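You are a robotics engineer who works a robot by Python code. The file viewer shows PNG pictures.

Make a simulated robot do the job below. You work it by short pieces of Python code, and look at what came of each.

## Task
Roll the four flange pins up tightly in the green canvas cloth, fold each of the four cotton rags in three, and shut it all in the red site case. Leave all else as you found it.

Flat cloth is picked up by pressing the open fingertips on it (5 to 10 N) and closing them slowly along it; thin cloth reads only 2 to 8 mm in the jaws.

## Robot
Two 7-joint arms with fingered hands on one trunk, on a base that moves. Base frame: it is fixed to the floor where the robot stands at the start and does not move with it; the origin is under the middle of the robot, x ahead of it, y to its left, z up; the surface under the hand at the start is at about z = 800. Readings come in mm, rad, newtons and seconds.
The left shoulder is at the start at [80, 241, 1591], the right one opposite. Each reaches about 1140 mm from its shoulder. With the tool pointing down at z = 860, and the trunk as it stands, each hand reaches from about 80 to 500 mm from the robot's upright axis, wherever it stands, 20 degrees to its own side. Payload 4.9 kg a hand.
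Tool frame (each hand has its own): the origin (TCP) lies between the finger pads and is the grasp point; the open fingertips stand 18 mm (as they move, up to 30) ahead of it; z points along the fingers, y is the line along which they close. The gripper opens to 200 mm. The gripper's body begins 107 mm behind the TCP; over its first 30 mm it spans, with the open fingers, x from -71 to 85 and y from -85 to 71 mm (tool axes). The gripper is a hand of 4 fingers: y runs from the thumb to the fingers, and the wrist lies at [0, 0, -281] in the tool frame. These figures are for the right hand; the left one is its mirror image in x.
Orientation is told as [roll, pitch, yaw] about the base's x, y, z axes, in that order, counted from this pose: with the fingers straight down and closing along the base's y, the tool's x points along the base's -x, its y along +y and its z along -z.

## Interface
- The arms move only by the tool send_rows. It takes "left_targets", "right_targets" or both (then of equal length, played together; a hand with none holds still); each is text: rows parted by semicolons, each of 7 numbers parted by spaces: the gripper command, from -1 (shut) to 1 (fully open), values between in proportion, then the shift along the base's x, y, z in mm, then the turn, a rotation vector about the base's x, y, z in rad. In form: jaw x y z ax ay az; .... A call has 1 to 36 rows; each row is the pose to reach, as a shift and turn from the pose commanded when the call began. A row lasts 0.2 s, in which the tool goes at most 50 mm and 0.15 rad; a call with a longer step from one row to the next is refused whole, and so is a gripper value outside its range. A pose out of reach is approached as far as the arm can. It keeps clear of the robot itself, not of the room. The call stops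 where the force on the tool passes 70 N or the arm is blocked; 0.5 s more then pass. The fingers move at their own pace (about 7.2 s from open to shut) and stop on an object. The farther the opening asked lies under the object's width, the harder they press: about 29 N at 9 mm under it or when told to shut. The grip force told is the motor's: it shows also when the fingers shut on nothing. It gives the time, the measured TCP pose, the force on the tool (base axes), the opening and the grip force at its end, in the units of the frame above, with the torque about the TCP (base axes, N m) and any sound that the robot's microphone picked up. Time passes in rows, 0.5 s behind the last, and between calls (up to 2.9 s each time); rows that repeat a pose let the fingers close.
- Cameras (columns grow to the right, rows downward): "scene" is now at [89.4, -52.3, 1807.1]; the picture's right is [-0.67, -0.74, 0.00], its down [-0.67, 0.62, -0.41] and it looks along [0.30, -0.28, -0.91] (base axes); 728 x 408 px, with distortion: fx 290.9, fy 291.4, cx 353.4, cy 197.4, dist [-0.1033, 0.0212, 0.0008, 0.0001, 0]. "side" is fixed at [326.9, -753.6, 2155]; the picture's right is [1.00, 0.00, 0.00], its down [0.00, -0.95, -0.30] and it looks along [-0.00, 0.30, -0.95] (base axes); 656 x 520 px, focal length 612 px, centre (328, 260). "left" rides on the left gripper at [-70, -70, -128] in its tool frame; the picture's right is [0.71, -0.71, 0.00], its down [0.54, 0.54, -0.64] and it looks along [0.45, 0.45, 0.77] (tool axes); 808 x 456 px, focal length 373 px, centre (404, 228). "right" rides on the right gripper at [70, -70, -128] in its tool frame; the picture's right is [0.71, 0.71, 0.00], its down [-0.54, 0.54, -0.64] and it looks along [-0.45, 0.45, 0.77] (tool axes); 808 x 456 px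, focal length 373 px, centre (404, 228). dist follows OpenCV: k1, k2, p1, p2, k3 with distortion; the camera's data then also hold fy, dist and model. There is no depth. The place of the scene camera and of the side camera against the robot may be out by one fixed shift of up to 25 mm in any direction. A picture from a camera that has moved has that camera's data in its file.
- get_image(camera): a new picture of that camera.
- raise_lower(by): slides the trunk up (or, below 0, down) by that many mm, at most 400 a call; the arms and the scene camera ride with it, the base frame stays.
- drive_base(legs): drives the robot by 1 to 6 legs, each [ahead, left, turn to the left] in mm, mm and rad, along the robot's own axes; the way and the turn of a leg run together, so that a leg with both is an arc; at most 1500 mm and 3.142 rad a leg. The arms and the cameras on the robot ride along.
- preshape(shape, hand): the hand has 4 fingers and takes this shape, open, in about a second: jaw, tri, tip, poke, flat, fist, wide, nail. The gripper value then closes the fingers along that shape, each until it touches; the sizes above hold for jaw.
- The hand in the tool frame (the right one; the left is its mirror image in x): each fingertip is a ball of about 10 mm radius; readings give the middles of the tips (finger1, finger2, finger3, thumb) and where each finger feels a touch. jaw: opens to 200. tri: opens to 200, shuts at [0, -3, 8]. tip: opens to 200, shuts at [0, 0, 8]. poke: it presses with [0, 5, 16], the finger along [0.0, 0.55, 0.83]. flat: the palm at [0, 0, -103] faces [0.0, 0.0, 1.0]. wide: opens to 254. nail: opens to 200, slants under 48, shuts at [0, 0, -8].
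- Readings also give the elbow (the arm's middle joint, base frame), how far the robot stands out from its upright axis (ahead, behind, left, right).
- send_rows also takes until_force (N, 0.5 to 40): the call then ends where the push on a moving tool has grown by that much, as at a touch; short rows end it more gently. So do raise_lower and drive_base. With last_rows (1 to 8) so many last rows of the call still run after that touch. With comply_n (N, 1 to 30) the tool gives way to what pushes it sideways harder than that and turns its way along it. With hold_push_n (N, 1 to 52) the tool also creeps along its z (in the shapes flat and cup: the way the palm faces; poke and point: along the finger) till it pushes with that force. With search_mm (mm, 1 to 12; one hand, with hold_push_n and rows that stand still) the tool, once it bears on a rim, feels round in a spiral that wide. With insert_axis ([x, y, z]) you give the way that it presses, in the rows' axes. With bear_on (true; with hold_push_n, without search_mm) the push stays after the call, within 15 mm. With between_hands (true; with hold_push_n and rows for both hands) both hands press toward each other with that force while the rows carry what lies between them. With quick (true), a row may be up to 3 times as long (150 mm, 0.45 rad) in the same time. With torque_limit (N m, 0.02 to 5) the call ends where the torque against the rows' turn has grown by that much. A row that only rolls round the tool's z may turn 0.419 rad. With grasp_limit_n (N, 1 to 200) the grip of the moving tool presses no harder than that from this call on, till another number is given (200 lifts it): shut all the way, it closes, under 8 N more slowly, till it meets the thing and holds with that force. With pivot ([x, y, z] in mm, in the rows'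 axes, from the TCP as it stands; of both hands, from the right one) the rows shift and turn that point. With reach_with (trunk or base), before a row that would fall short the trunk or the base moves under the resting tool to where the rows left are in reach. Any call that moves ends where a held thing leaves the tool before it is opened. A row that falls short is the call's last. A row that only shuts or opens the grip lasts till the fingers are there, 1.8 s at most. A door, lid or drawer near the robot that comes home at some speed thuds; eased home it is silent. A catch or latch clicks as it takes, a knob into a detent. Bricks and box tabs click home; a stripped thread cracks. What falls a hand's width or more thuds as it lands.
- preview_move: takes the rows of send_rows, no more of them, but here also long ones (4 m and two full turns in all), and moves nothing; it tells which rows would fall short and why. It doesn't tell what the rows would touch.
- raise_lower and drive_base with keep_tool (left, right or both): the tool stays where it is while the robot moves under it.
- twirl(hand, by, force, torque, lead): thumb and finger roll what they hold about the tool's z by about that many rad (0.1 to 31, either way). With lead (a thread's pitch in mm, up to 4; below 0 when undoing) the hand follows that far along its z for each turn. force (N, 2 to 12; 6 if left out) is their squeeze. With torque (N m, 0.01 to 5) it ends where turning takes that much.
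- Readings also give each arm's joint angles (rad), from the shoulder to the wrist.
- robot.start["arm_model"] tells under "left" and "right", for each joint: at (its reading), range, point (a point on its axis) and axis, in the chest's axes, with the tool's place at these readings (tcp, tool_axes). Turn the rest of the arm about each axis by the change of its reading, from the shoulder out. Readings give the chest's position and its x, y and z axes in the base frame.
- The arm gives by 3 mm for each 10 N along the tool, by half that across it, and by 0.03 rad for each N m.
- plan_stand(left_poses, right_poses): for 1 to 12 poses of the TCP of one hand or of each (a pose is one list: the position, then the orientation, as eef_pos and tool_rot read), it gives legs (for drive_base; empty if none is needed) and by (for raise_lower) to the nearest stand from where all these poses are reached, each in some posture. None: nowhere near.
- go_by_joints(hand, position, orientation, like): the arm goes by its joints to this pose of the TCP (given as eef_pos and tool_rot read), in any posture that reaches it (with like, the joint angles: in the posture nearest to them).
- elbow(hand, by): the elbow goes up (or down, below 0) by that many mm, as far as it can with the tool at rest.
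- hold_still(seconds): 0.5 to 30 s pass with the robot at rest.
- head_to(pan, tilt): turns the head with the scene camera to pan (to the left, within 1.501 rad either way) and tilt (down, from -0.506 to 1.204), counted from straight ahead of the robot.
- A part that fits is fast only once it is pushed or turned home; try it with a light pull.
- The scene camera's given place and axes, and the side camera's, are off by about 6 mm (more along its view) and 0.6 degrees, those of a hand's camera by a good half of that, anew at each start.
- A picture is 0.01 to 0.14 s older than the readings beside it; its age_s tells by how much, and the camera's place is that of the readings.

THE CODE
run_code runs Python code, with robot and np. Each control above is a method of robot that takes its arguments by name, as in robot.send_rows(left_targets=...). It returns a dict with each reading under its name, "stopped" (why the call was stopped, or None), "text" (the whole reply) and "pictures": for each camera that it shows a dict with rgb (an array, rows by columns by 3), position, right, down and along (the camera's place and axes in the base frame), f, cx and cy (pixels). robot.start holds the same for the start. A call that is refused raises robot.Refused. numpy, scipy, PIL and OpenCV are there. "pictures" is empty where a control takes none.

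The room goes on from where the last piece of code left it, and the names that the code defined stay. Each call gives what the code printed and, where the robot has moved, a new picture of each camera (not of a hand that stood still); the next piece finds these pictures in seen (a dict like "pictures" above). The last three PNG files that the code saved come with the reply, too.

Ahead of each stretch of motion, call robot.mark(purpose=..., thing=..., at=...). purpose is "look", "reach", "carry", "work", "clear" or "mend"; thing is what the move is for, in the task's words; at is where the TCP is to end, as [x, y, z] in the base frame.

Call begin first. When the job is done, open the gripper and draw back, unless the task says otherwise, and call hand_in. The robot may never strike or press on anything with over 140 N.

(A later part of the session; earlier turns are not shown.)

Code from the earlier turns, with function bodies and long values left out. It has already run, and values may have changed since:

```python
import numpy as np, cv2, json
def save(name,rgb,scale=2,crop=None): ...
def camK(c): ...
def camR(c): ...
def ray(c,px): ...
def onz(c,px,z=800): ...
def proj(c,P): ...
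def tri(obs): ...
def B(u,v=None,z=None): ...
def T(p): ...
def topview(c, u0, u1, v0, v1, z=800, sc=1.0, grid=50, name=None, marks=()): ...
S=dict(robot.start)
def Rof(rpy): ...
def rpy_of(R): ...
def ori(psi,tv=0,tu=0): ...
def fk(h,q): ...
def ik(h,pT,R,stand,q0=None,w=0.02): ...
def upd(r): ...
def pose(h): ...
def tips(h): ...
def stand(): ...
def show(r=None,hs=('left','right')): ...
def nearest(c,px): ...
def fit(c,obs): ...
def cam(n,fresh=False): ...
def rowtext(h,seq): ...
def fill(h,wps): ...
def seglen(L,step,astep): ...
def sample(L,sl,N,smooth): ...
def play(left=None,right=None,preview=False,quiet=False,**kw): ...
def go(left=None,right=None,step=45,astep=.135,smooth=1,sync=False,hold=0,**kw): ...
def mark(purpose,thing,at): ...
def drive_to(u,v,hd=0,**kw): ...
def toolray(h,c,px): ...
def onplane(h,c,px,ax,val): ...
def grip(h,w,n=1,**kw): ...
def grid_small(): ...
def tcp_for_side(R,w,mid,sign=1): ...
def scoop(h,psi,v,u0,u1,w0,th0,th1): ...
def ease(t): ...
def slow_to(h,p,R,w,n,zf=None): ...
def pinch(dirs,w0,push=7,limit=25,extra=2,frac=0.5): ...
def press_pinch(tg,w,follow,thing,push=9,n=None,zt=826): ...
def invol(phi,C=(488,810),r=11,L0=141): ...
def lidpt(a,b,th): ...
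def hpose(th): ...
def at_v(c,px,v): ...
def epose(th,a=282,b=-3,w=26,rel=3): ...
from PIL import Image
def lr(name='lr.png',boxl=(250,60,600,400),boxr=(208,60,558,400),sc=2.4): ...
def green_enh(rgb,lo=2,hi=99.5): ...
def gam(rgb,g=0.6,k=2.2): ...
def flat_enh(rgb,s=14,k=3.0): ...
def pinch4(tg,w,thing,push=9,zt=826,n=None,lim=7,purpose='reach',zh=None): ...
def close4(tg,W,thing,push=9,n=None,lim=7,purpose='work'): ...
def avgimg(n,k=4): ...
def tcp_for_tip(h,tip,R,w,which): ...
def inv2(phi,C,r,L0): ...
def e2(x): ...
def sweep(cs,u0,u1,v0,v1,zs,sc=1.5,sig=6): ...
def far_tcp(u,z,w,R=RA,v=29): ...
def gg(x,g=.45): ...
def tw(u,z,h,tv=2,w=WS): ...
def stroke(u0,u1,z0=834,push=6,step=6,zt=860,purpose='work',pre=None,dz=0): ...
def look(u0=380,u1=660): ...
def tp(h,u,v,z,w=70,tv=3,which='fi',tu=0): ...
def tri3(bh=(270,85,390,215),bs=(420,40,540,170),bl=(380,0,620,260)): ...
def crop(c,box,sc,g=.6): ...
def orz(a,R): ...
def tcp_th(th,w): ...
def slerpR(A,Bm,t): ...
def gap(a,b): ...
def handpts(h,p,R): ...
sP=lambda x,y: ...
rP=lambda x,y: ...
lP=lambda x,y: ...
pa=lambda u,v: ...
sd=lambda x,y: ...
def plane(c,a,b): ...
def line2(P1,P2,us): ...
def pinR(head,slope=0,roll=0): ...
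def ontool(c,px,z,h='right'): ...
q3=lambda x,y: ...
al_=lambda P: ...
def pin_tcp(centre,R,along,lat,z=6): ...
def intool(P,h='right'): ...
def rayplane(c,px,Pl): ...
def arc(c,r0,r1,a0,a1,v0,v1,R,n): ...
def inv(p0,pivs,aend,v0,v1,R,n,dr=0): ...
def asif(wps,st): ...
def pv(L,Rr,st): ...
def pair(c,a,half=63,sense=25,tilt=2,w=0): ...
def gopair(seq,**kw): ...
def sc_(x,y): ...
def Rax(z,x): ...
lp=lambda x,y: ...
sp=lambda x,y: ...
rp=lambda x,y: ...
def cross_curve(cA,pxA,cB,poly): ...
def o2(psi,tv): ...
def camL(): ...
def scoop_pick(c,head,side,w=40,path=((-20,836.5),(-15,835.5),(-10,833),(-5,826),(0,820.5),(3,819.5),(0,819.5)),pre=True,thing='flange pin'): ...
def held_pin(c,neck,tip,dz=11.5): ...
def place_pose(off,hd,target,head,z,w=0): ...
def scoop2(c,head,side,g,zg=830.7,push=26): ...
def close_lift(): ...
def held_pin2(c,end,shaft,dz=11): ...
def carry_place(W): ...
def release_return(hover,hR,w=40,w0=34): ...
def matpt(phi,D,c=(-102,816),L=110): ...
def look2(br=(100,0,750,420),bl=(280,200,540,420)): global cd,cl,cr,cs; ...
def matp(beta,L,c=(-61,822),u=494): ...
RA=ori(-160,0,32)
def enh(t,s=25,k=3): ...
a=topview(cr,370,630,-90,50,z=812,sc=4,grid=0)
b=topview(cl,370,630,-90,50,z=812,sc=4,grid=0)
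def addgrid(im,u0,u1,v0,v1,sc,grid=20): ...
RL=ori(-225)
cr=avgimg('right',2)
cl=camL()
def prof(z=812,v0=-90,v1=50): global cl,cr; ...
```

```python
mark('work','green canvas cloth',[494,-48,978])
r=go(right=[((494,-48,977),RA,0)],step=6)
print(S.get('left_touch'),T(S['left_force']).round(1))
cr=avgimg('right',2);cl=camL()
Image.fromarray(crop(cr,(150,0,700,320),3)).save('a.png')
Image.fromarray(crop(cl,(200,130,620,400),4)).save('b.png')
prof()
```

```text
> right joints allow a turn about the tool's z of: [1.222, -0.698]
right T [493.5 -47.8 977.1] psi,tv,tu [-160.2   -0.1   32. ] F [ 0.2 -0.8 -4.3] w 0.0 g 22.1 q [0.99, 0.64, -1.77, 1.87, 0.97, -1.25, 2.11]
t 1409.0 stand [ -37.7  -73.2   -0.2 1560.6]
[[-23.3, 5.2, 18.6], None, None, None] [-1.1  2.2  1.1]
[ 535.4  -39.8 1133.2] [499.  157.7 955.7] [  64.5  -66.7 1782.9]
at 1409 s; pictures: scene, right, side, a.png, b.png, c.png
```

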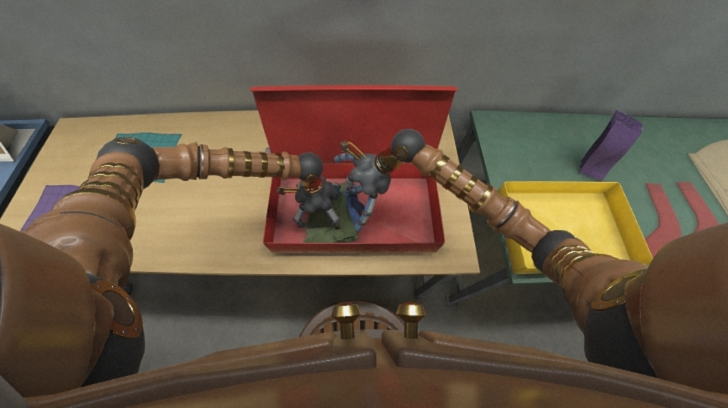

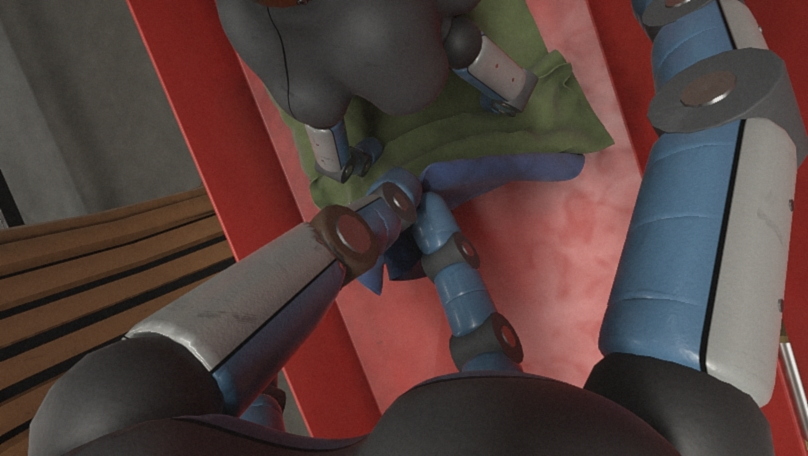

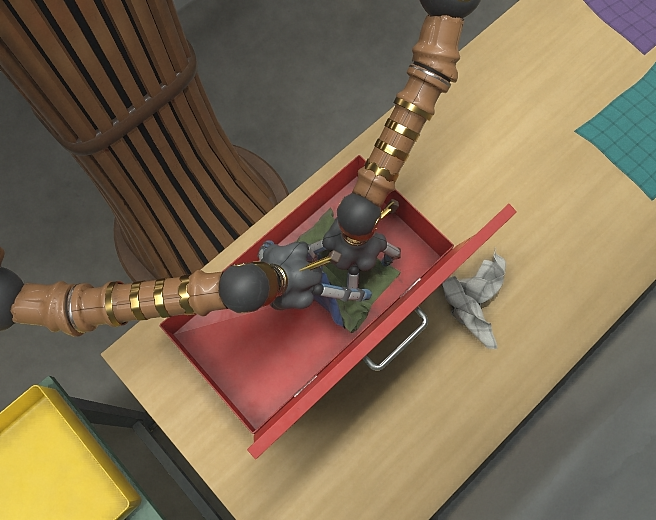

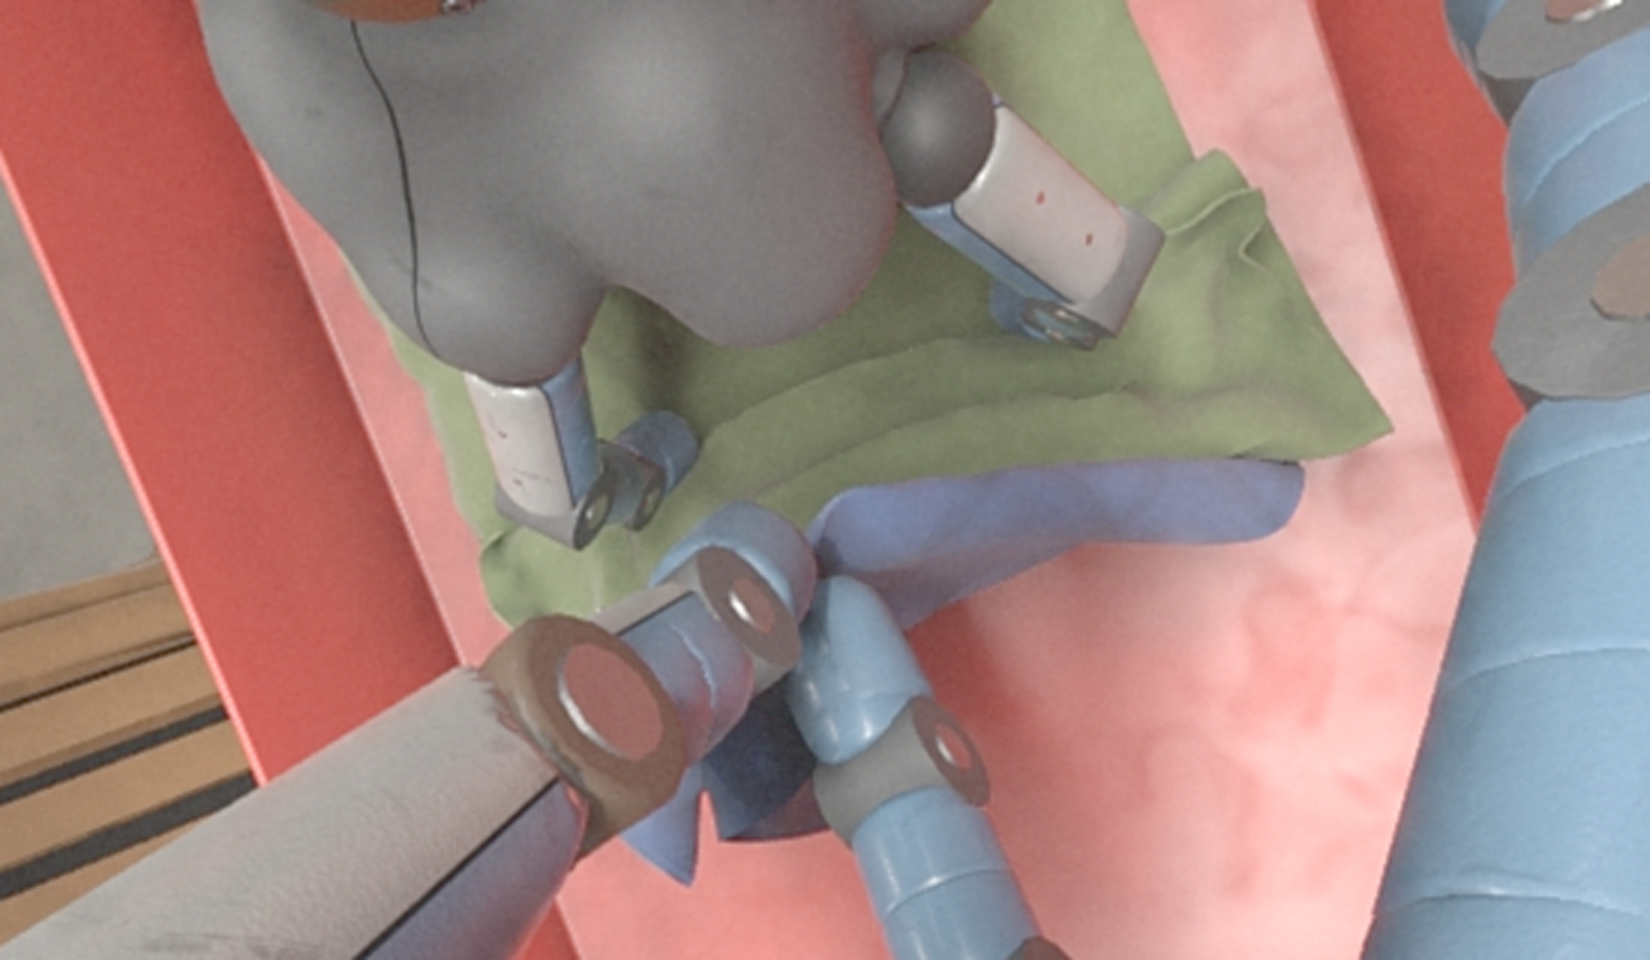

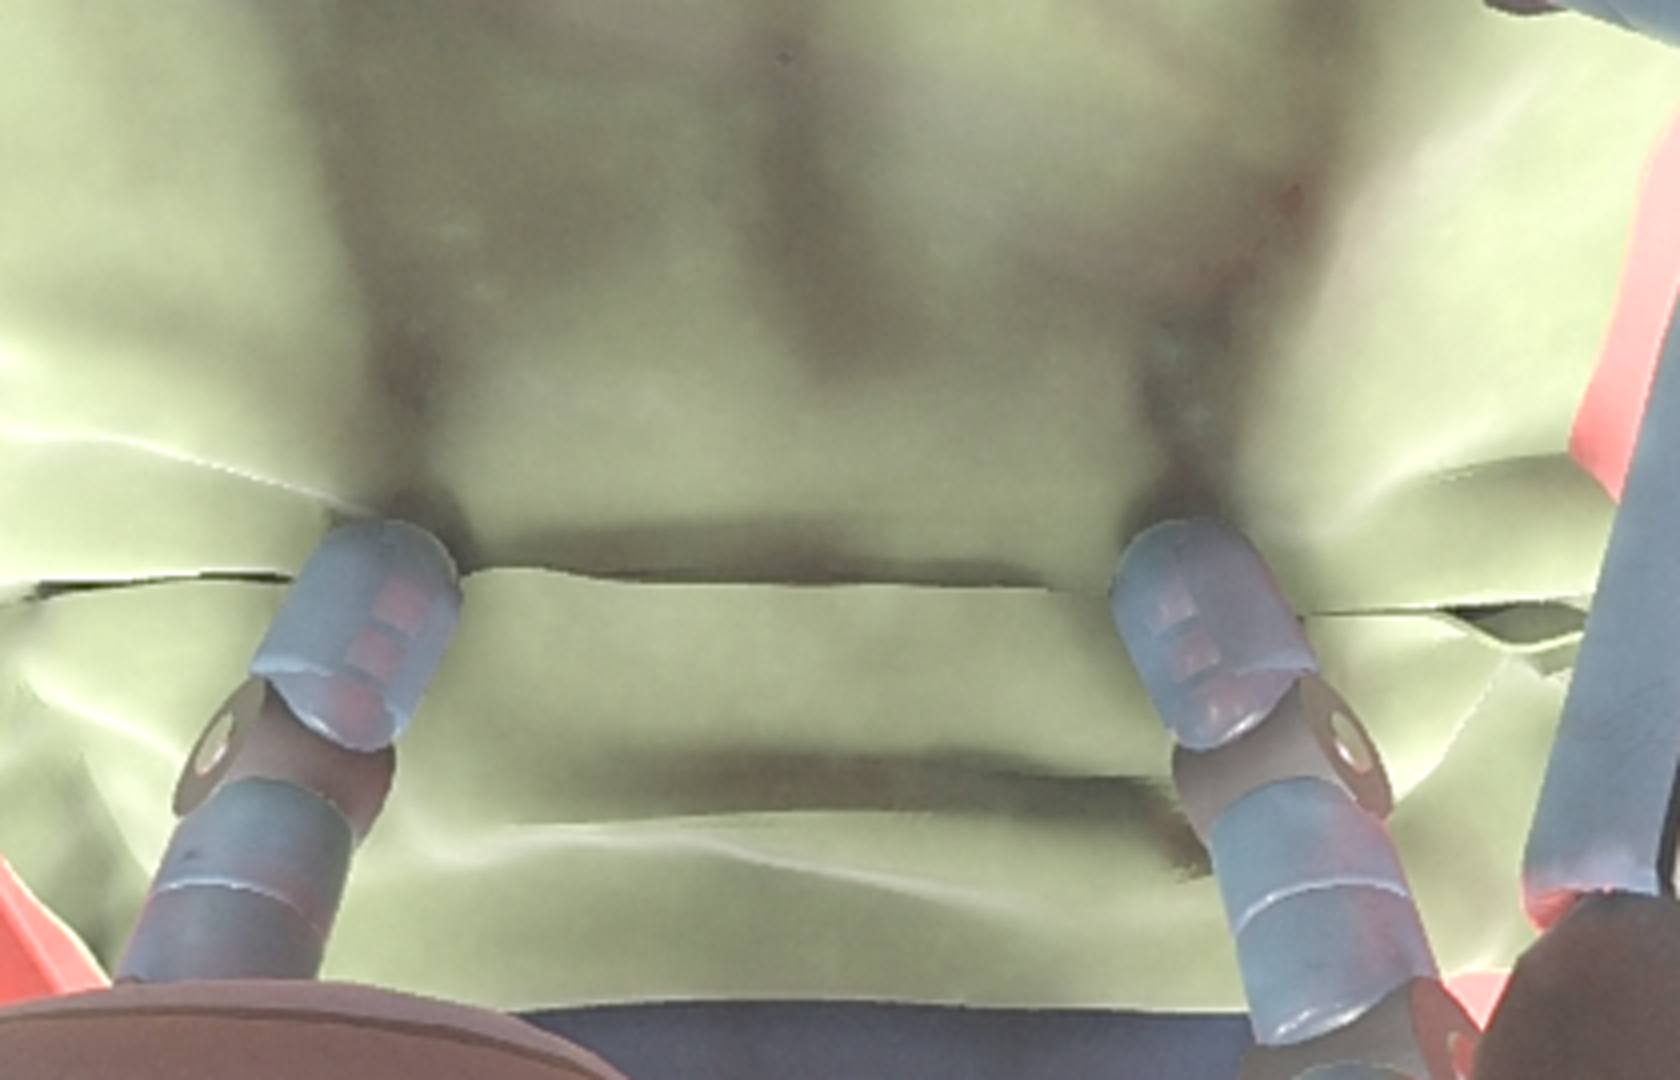

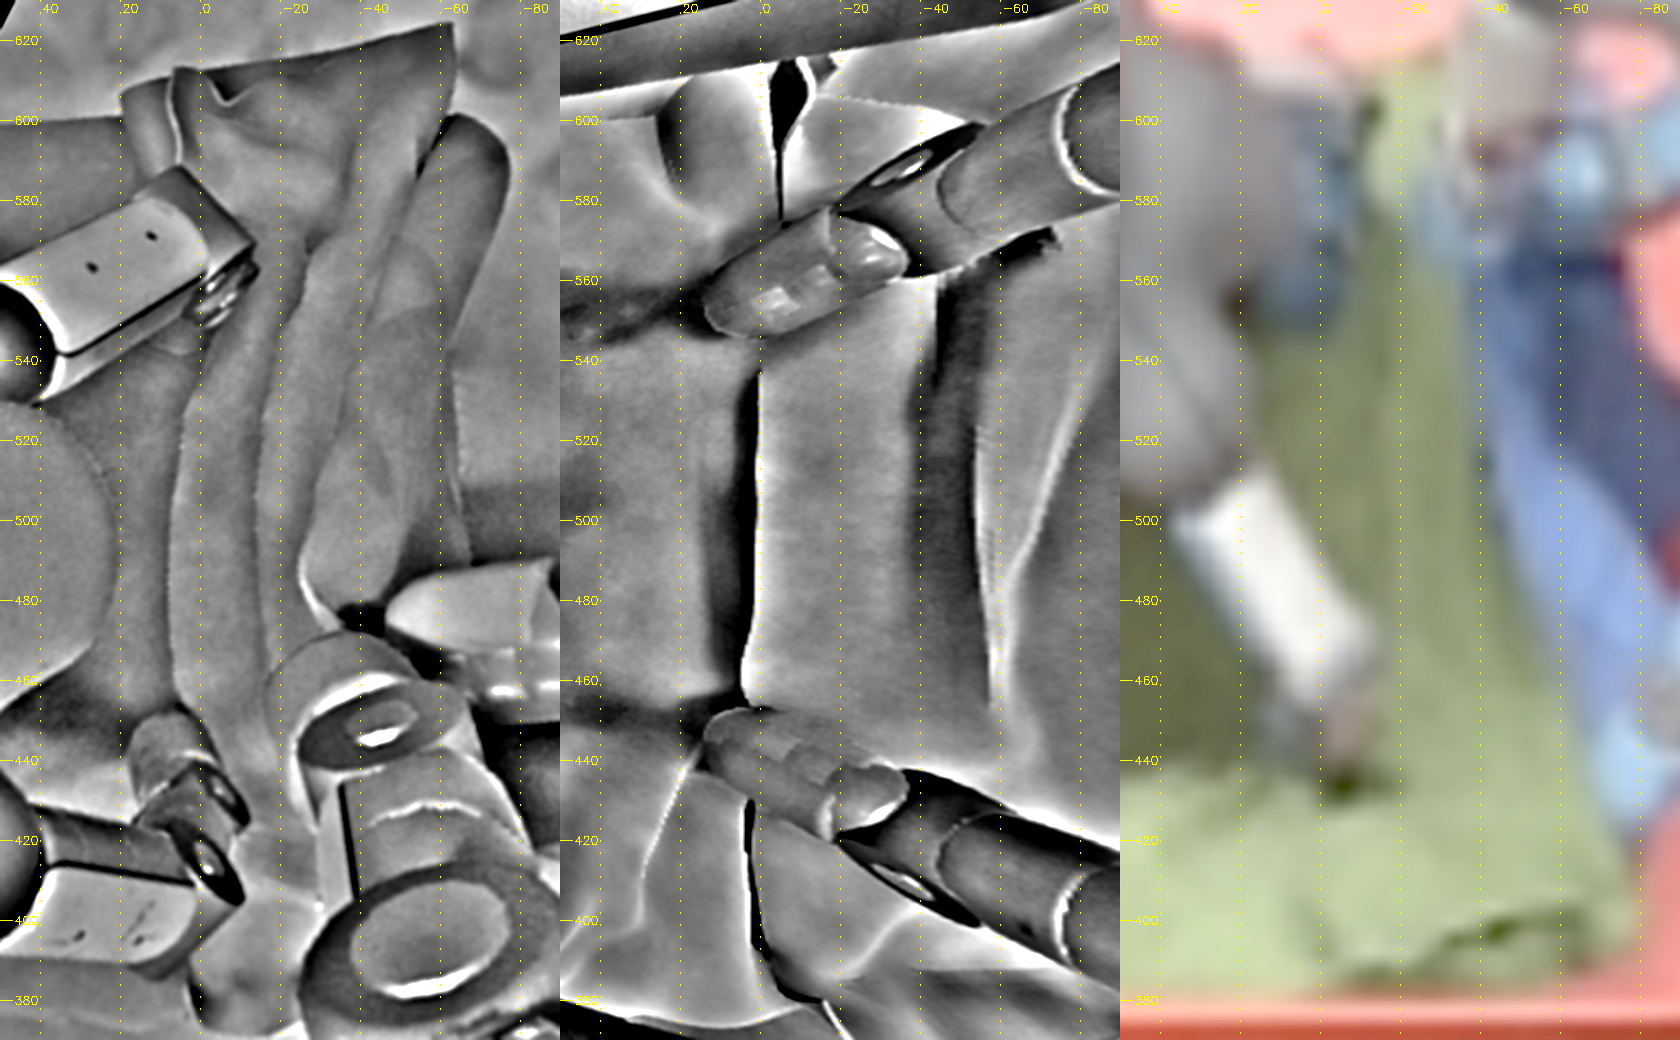

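```python
mark('work','green canvas cloth',[494,-42,988])
r=go(right=[((494,-42,988),RA,0)],step=5)
print(S.get('left_touch'),T(S['left_force']).round(1),S['right_fingertips'])
cr=avgimg('right',2);cl=camL()
Image.fromarray(crop(cr,(150,0,700,320),3)).save('a.png')
Image.fromarray(crop(cl,(200,150,620,420),4)).save('b.png')
prof()
```

```text
> right joints allow a turn about the tool's z of: [1.222, -0.698]
right T [494.3 -41.8 987.9] psi,tv,tu [-160.2   -0.1   32. ] F [ 0.2 -2.  -5.4] w 0.0 g 22.4 q [0.97, 0.64, -1.74, 1.89, 0.97, -1.27, 2.13]
t 1410.9 stand [ -37.7  -73.2   -0.2 1560.6]
[[-23.3, 5.2, 18.6], None, None, None] [-1.5  3.7  1.5] [[115.4, 0.2, 6.4], [-1.0, 16.3, 13.5], [-115.4, -0.3, 6.0], [-0.2, -1.9, 10.2]]
[ 536.2  -33.9 1144.4] [498.5 157.5 955.5] [  64.5  -66.7 1782.9]
at 1422 s; pictures: scene, right, side, a.png, b.png, c.png
```

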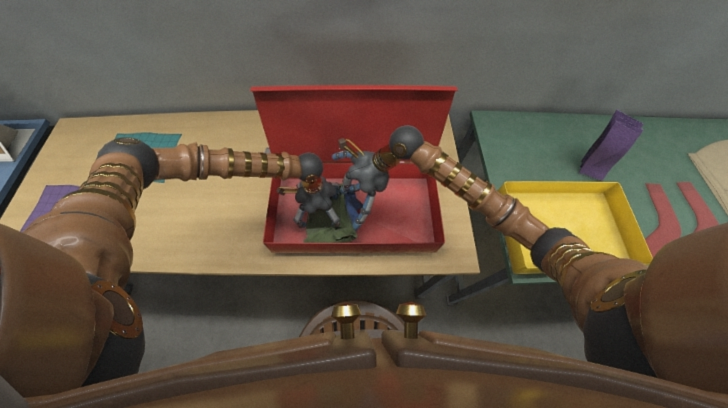

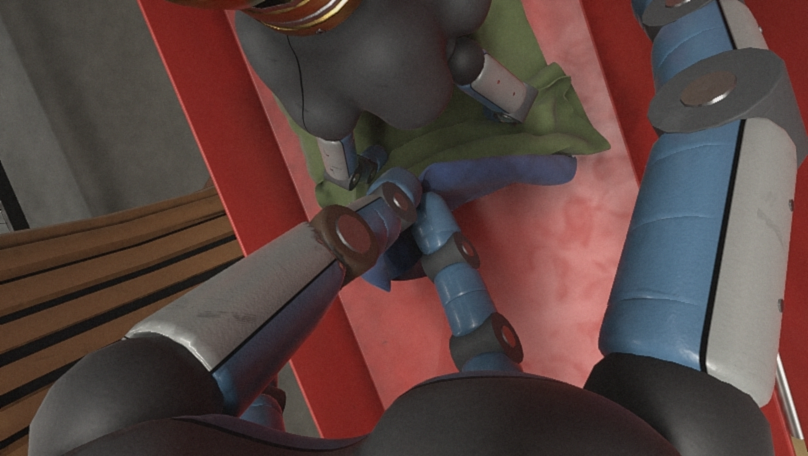

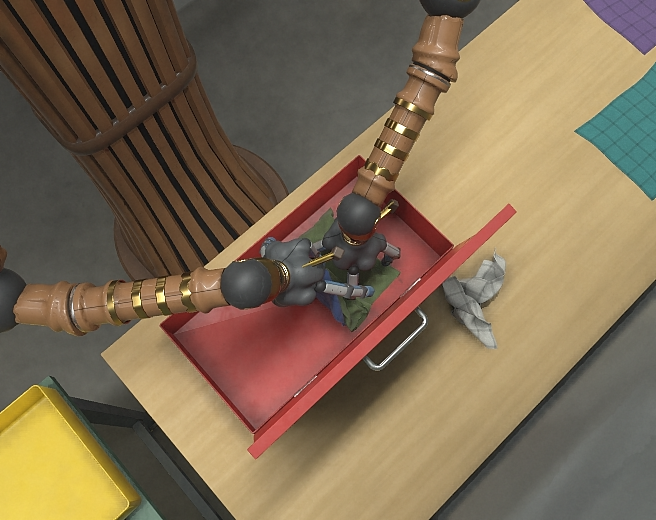

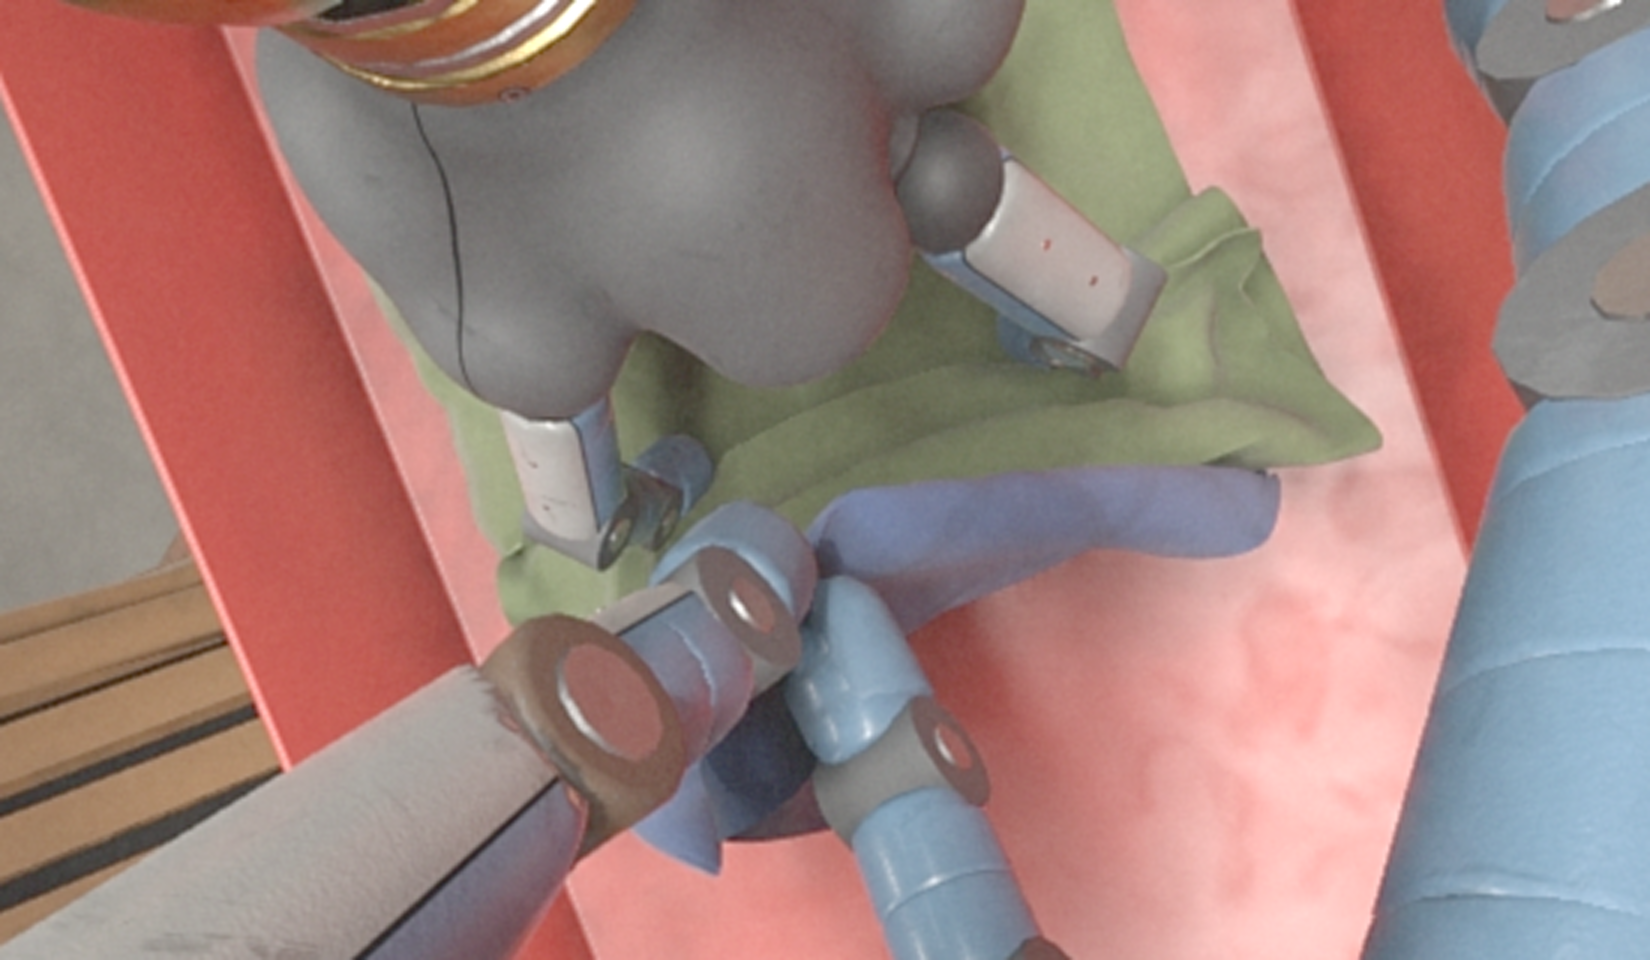

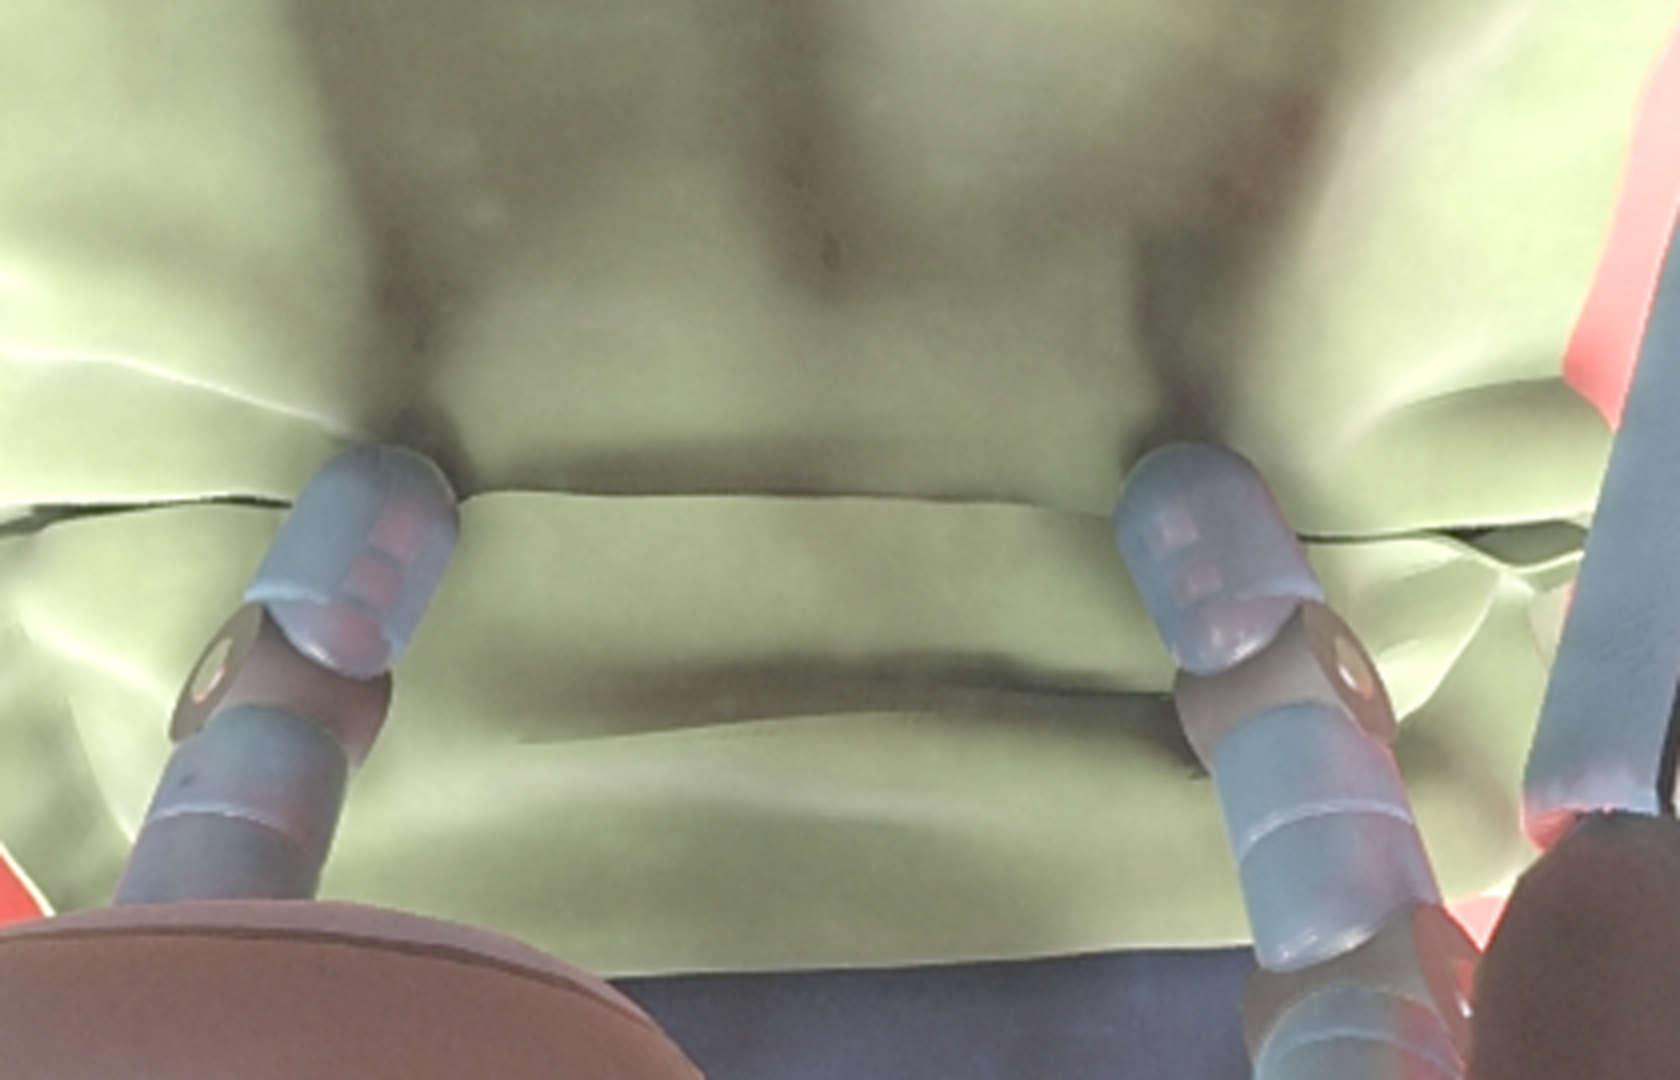

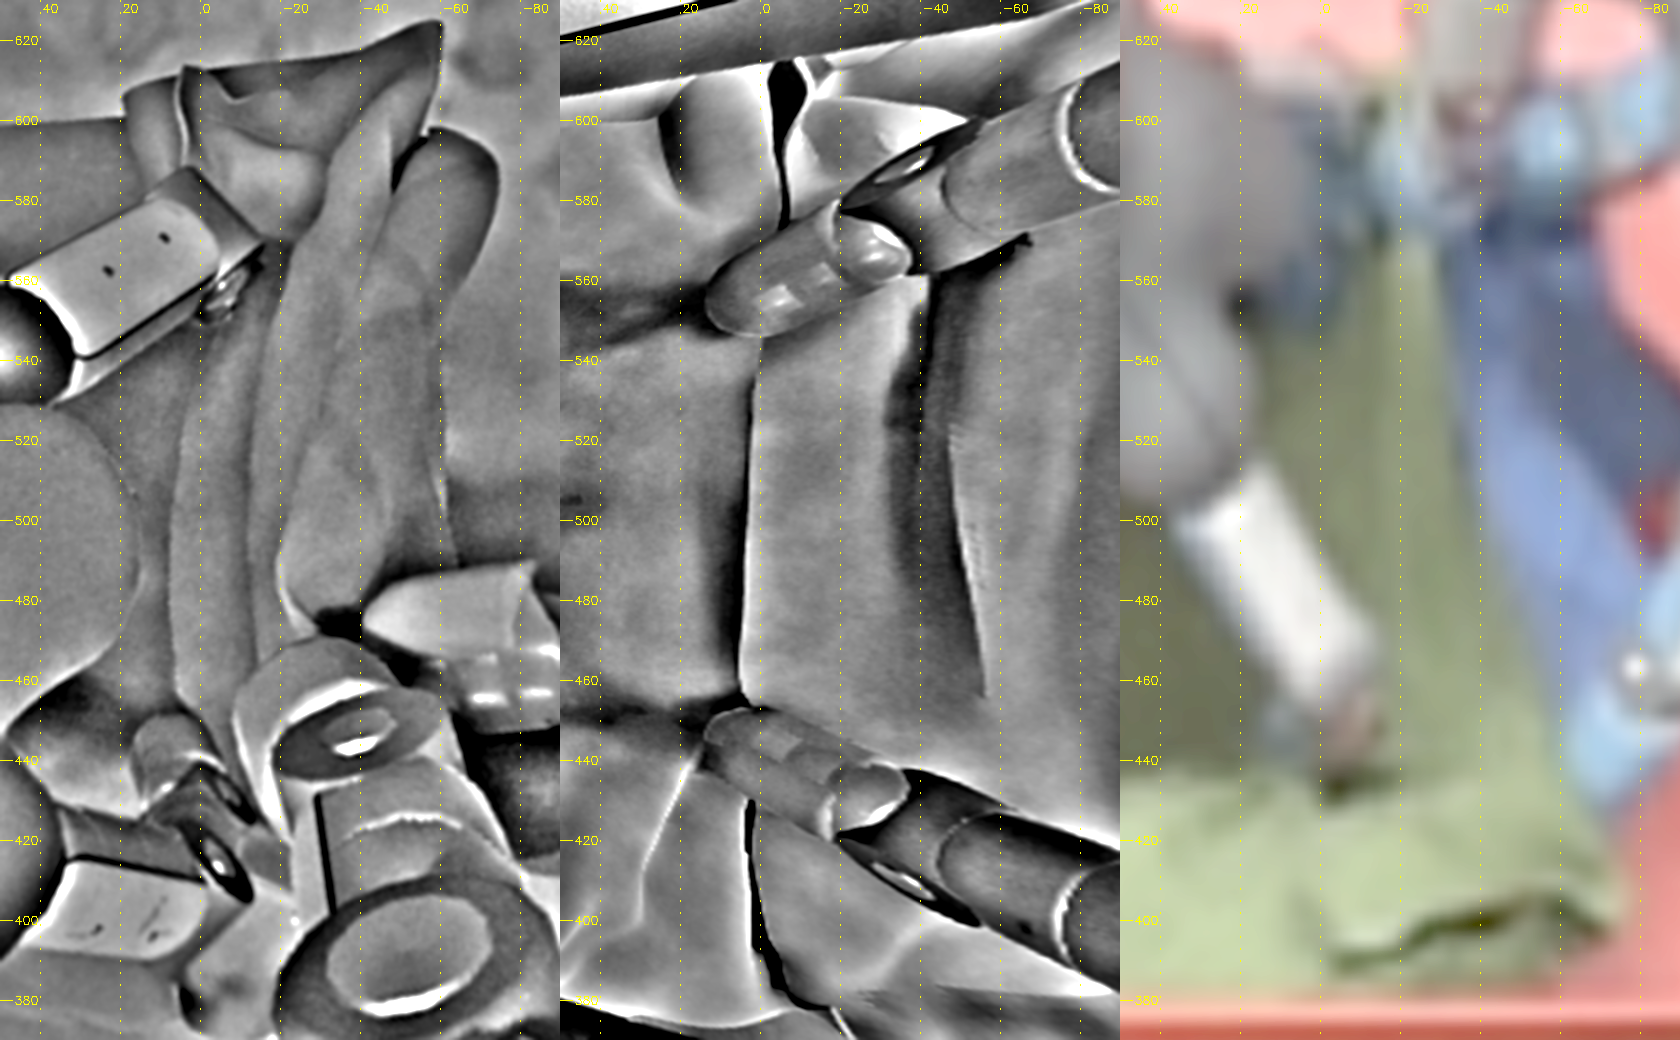

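```python
RA=ori(-160,0,40)
mark('work','green canvas cloth',[494,-43,990])
r=go(right=[((494,-43,990),RA,0)],left=[((499,50,828),RL,135)],step=3,astep=.05,grasp_limit_n=26)
print(S.get('left_touch'),T(S['left_force']).round(1),S['right_fingertips'])
cr=avgimg('right',2);cl=camL()
Image.fromarray(crop(cr,(150,0,700,320),3)).save('a.png')
Image.fromarray(crop(cl,(200,150,620,420),4)).save('b.png')
prof()
```

```text
> left joints allow a turn about the tool's z of: [2.269, -5.061]
  > right joints allow a turn about the tool's z of: [1.222, -0.698]
left T [499.3  51.8 828. ] psi,tv,tu [134.8   0.1  -0.1] F [-2.5  7.7  3.2] w 133.8 g 0.0 q [0.65, 1.1, -2.2, 1.63, 0.97, -1.05, -1.07]
right T [494.2 -43.4 989.8] psi,tv,tu [-159.9    0.1   39.7] F [ 0.3 -1.4 -4.7] w 0.0 g 26.0 q [1.08, 0.61, -1.78, 1.87, 1.08, -1.19, 1.99]
t 1424.8 stand [ -37.7  -73.2   -0.2 1560. ]
[[-23.3, 5.2, 18.6], None, None, None] [-2.5  7.7  3.2] [[115.4, 0.2, 6.4], [-1.0, 16.3, 13.5], [-115.4, -0.3, 6.0], [0.3, -2.1, 8.7]]
[ 535.7  -56.  1145.9] [499.4 149.8 956.3] [  64.2  -66.1 1782.3]
at 1426 s; pictures: scene, right, left, side, a.png, b.png, c.png
```

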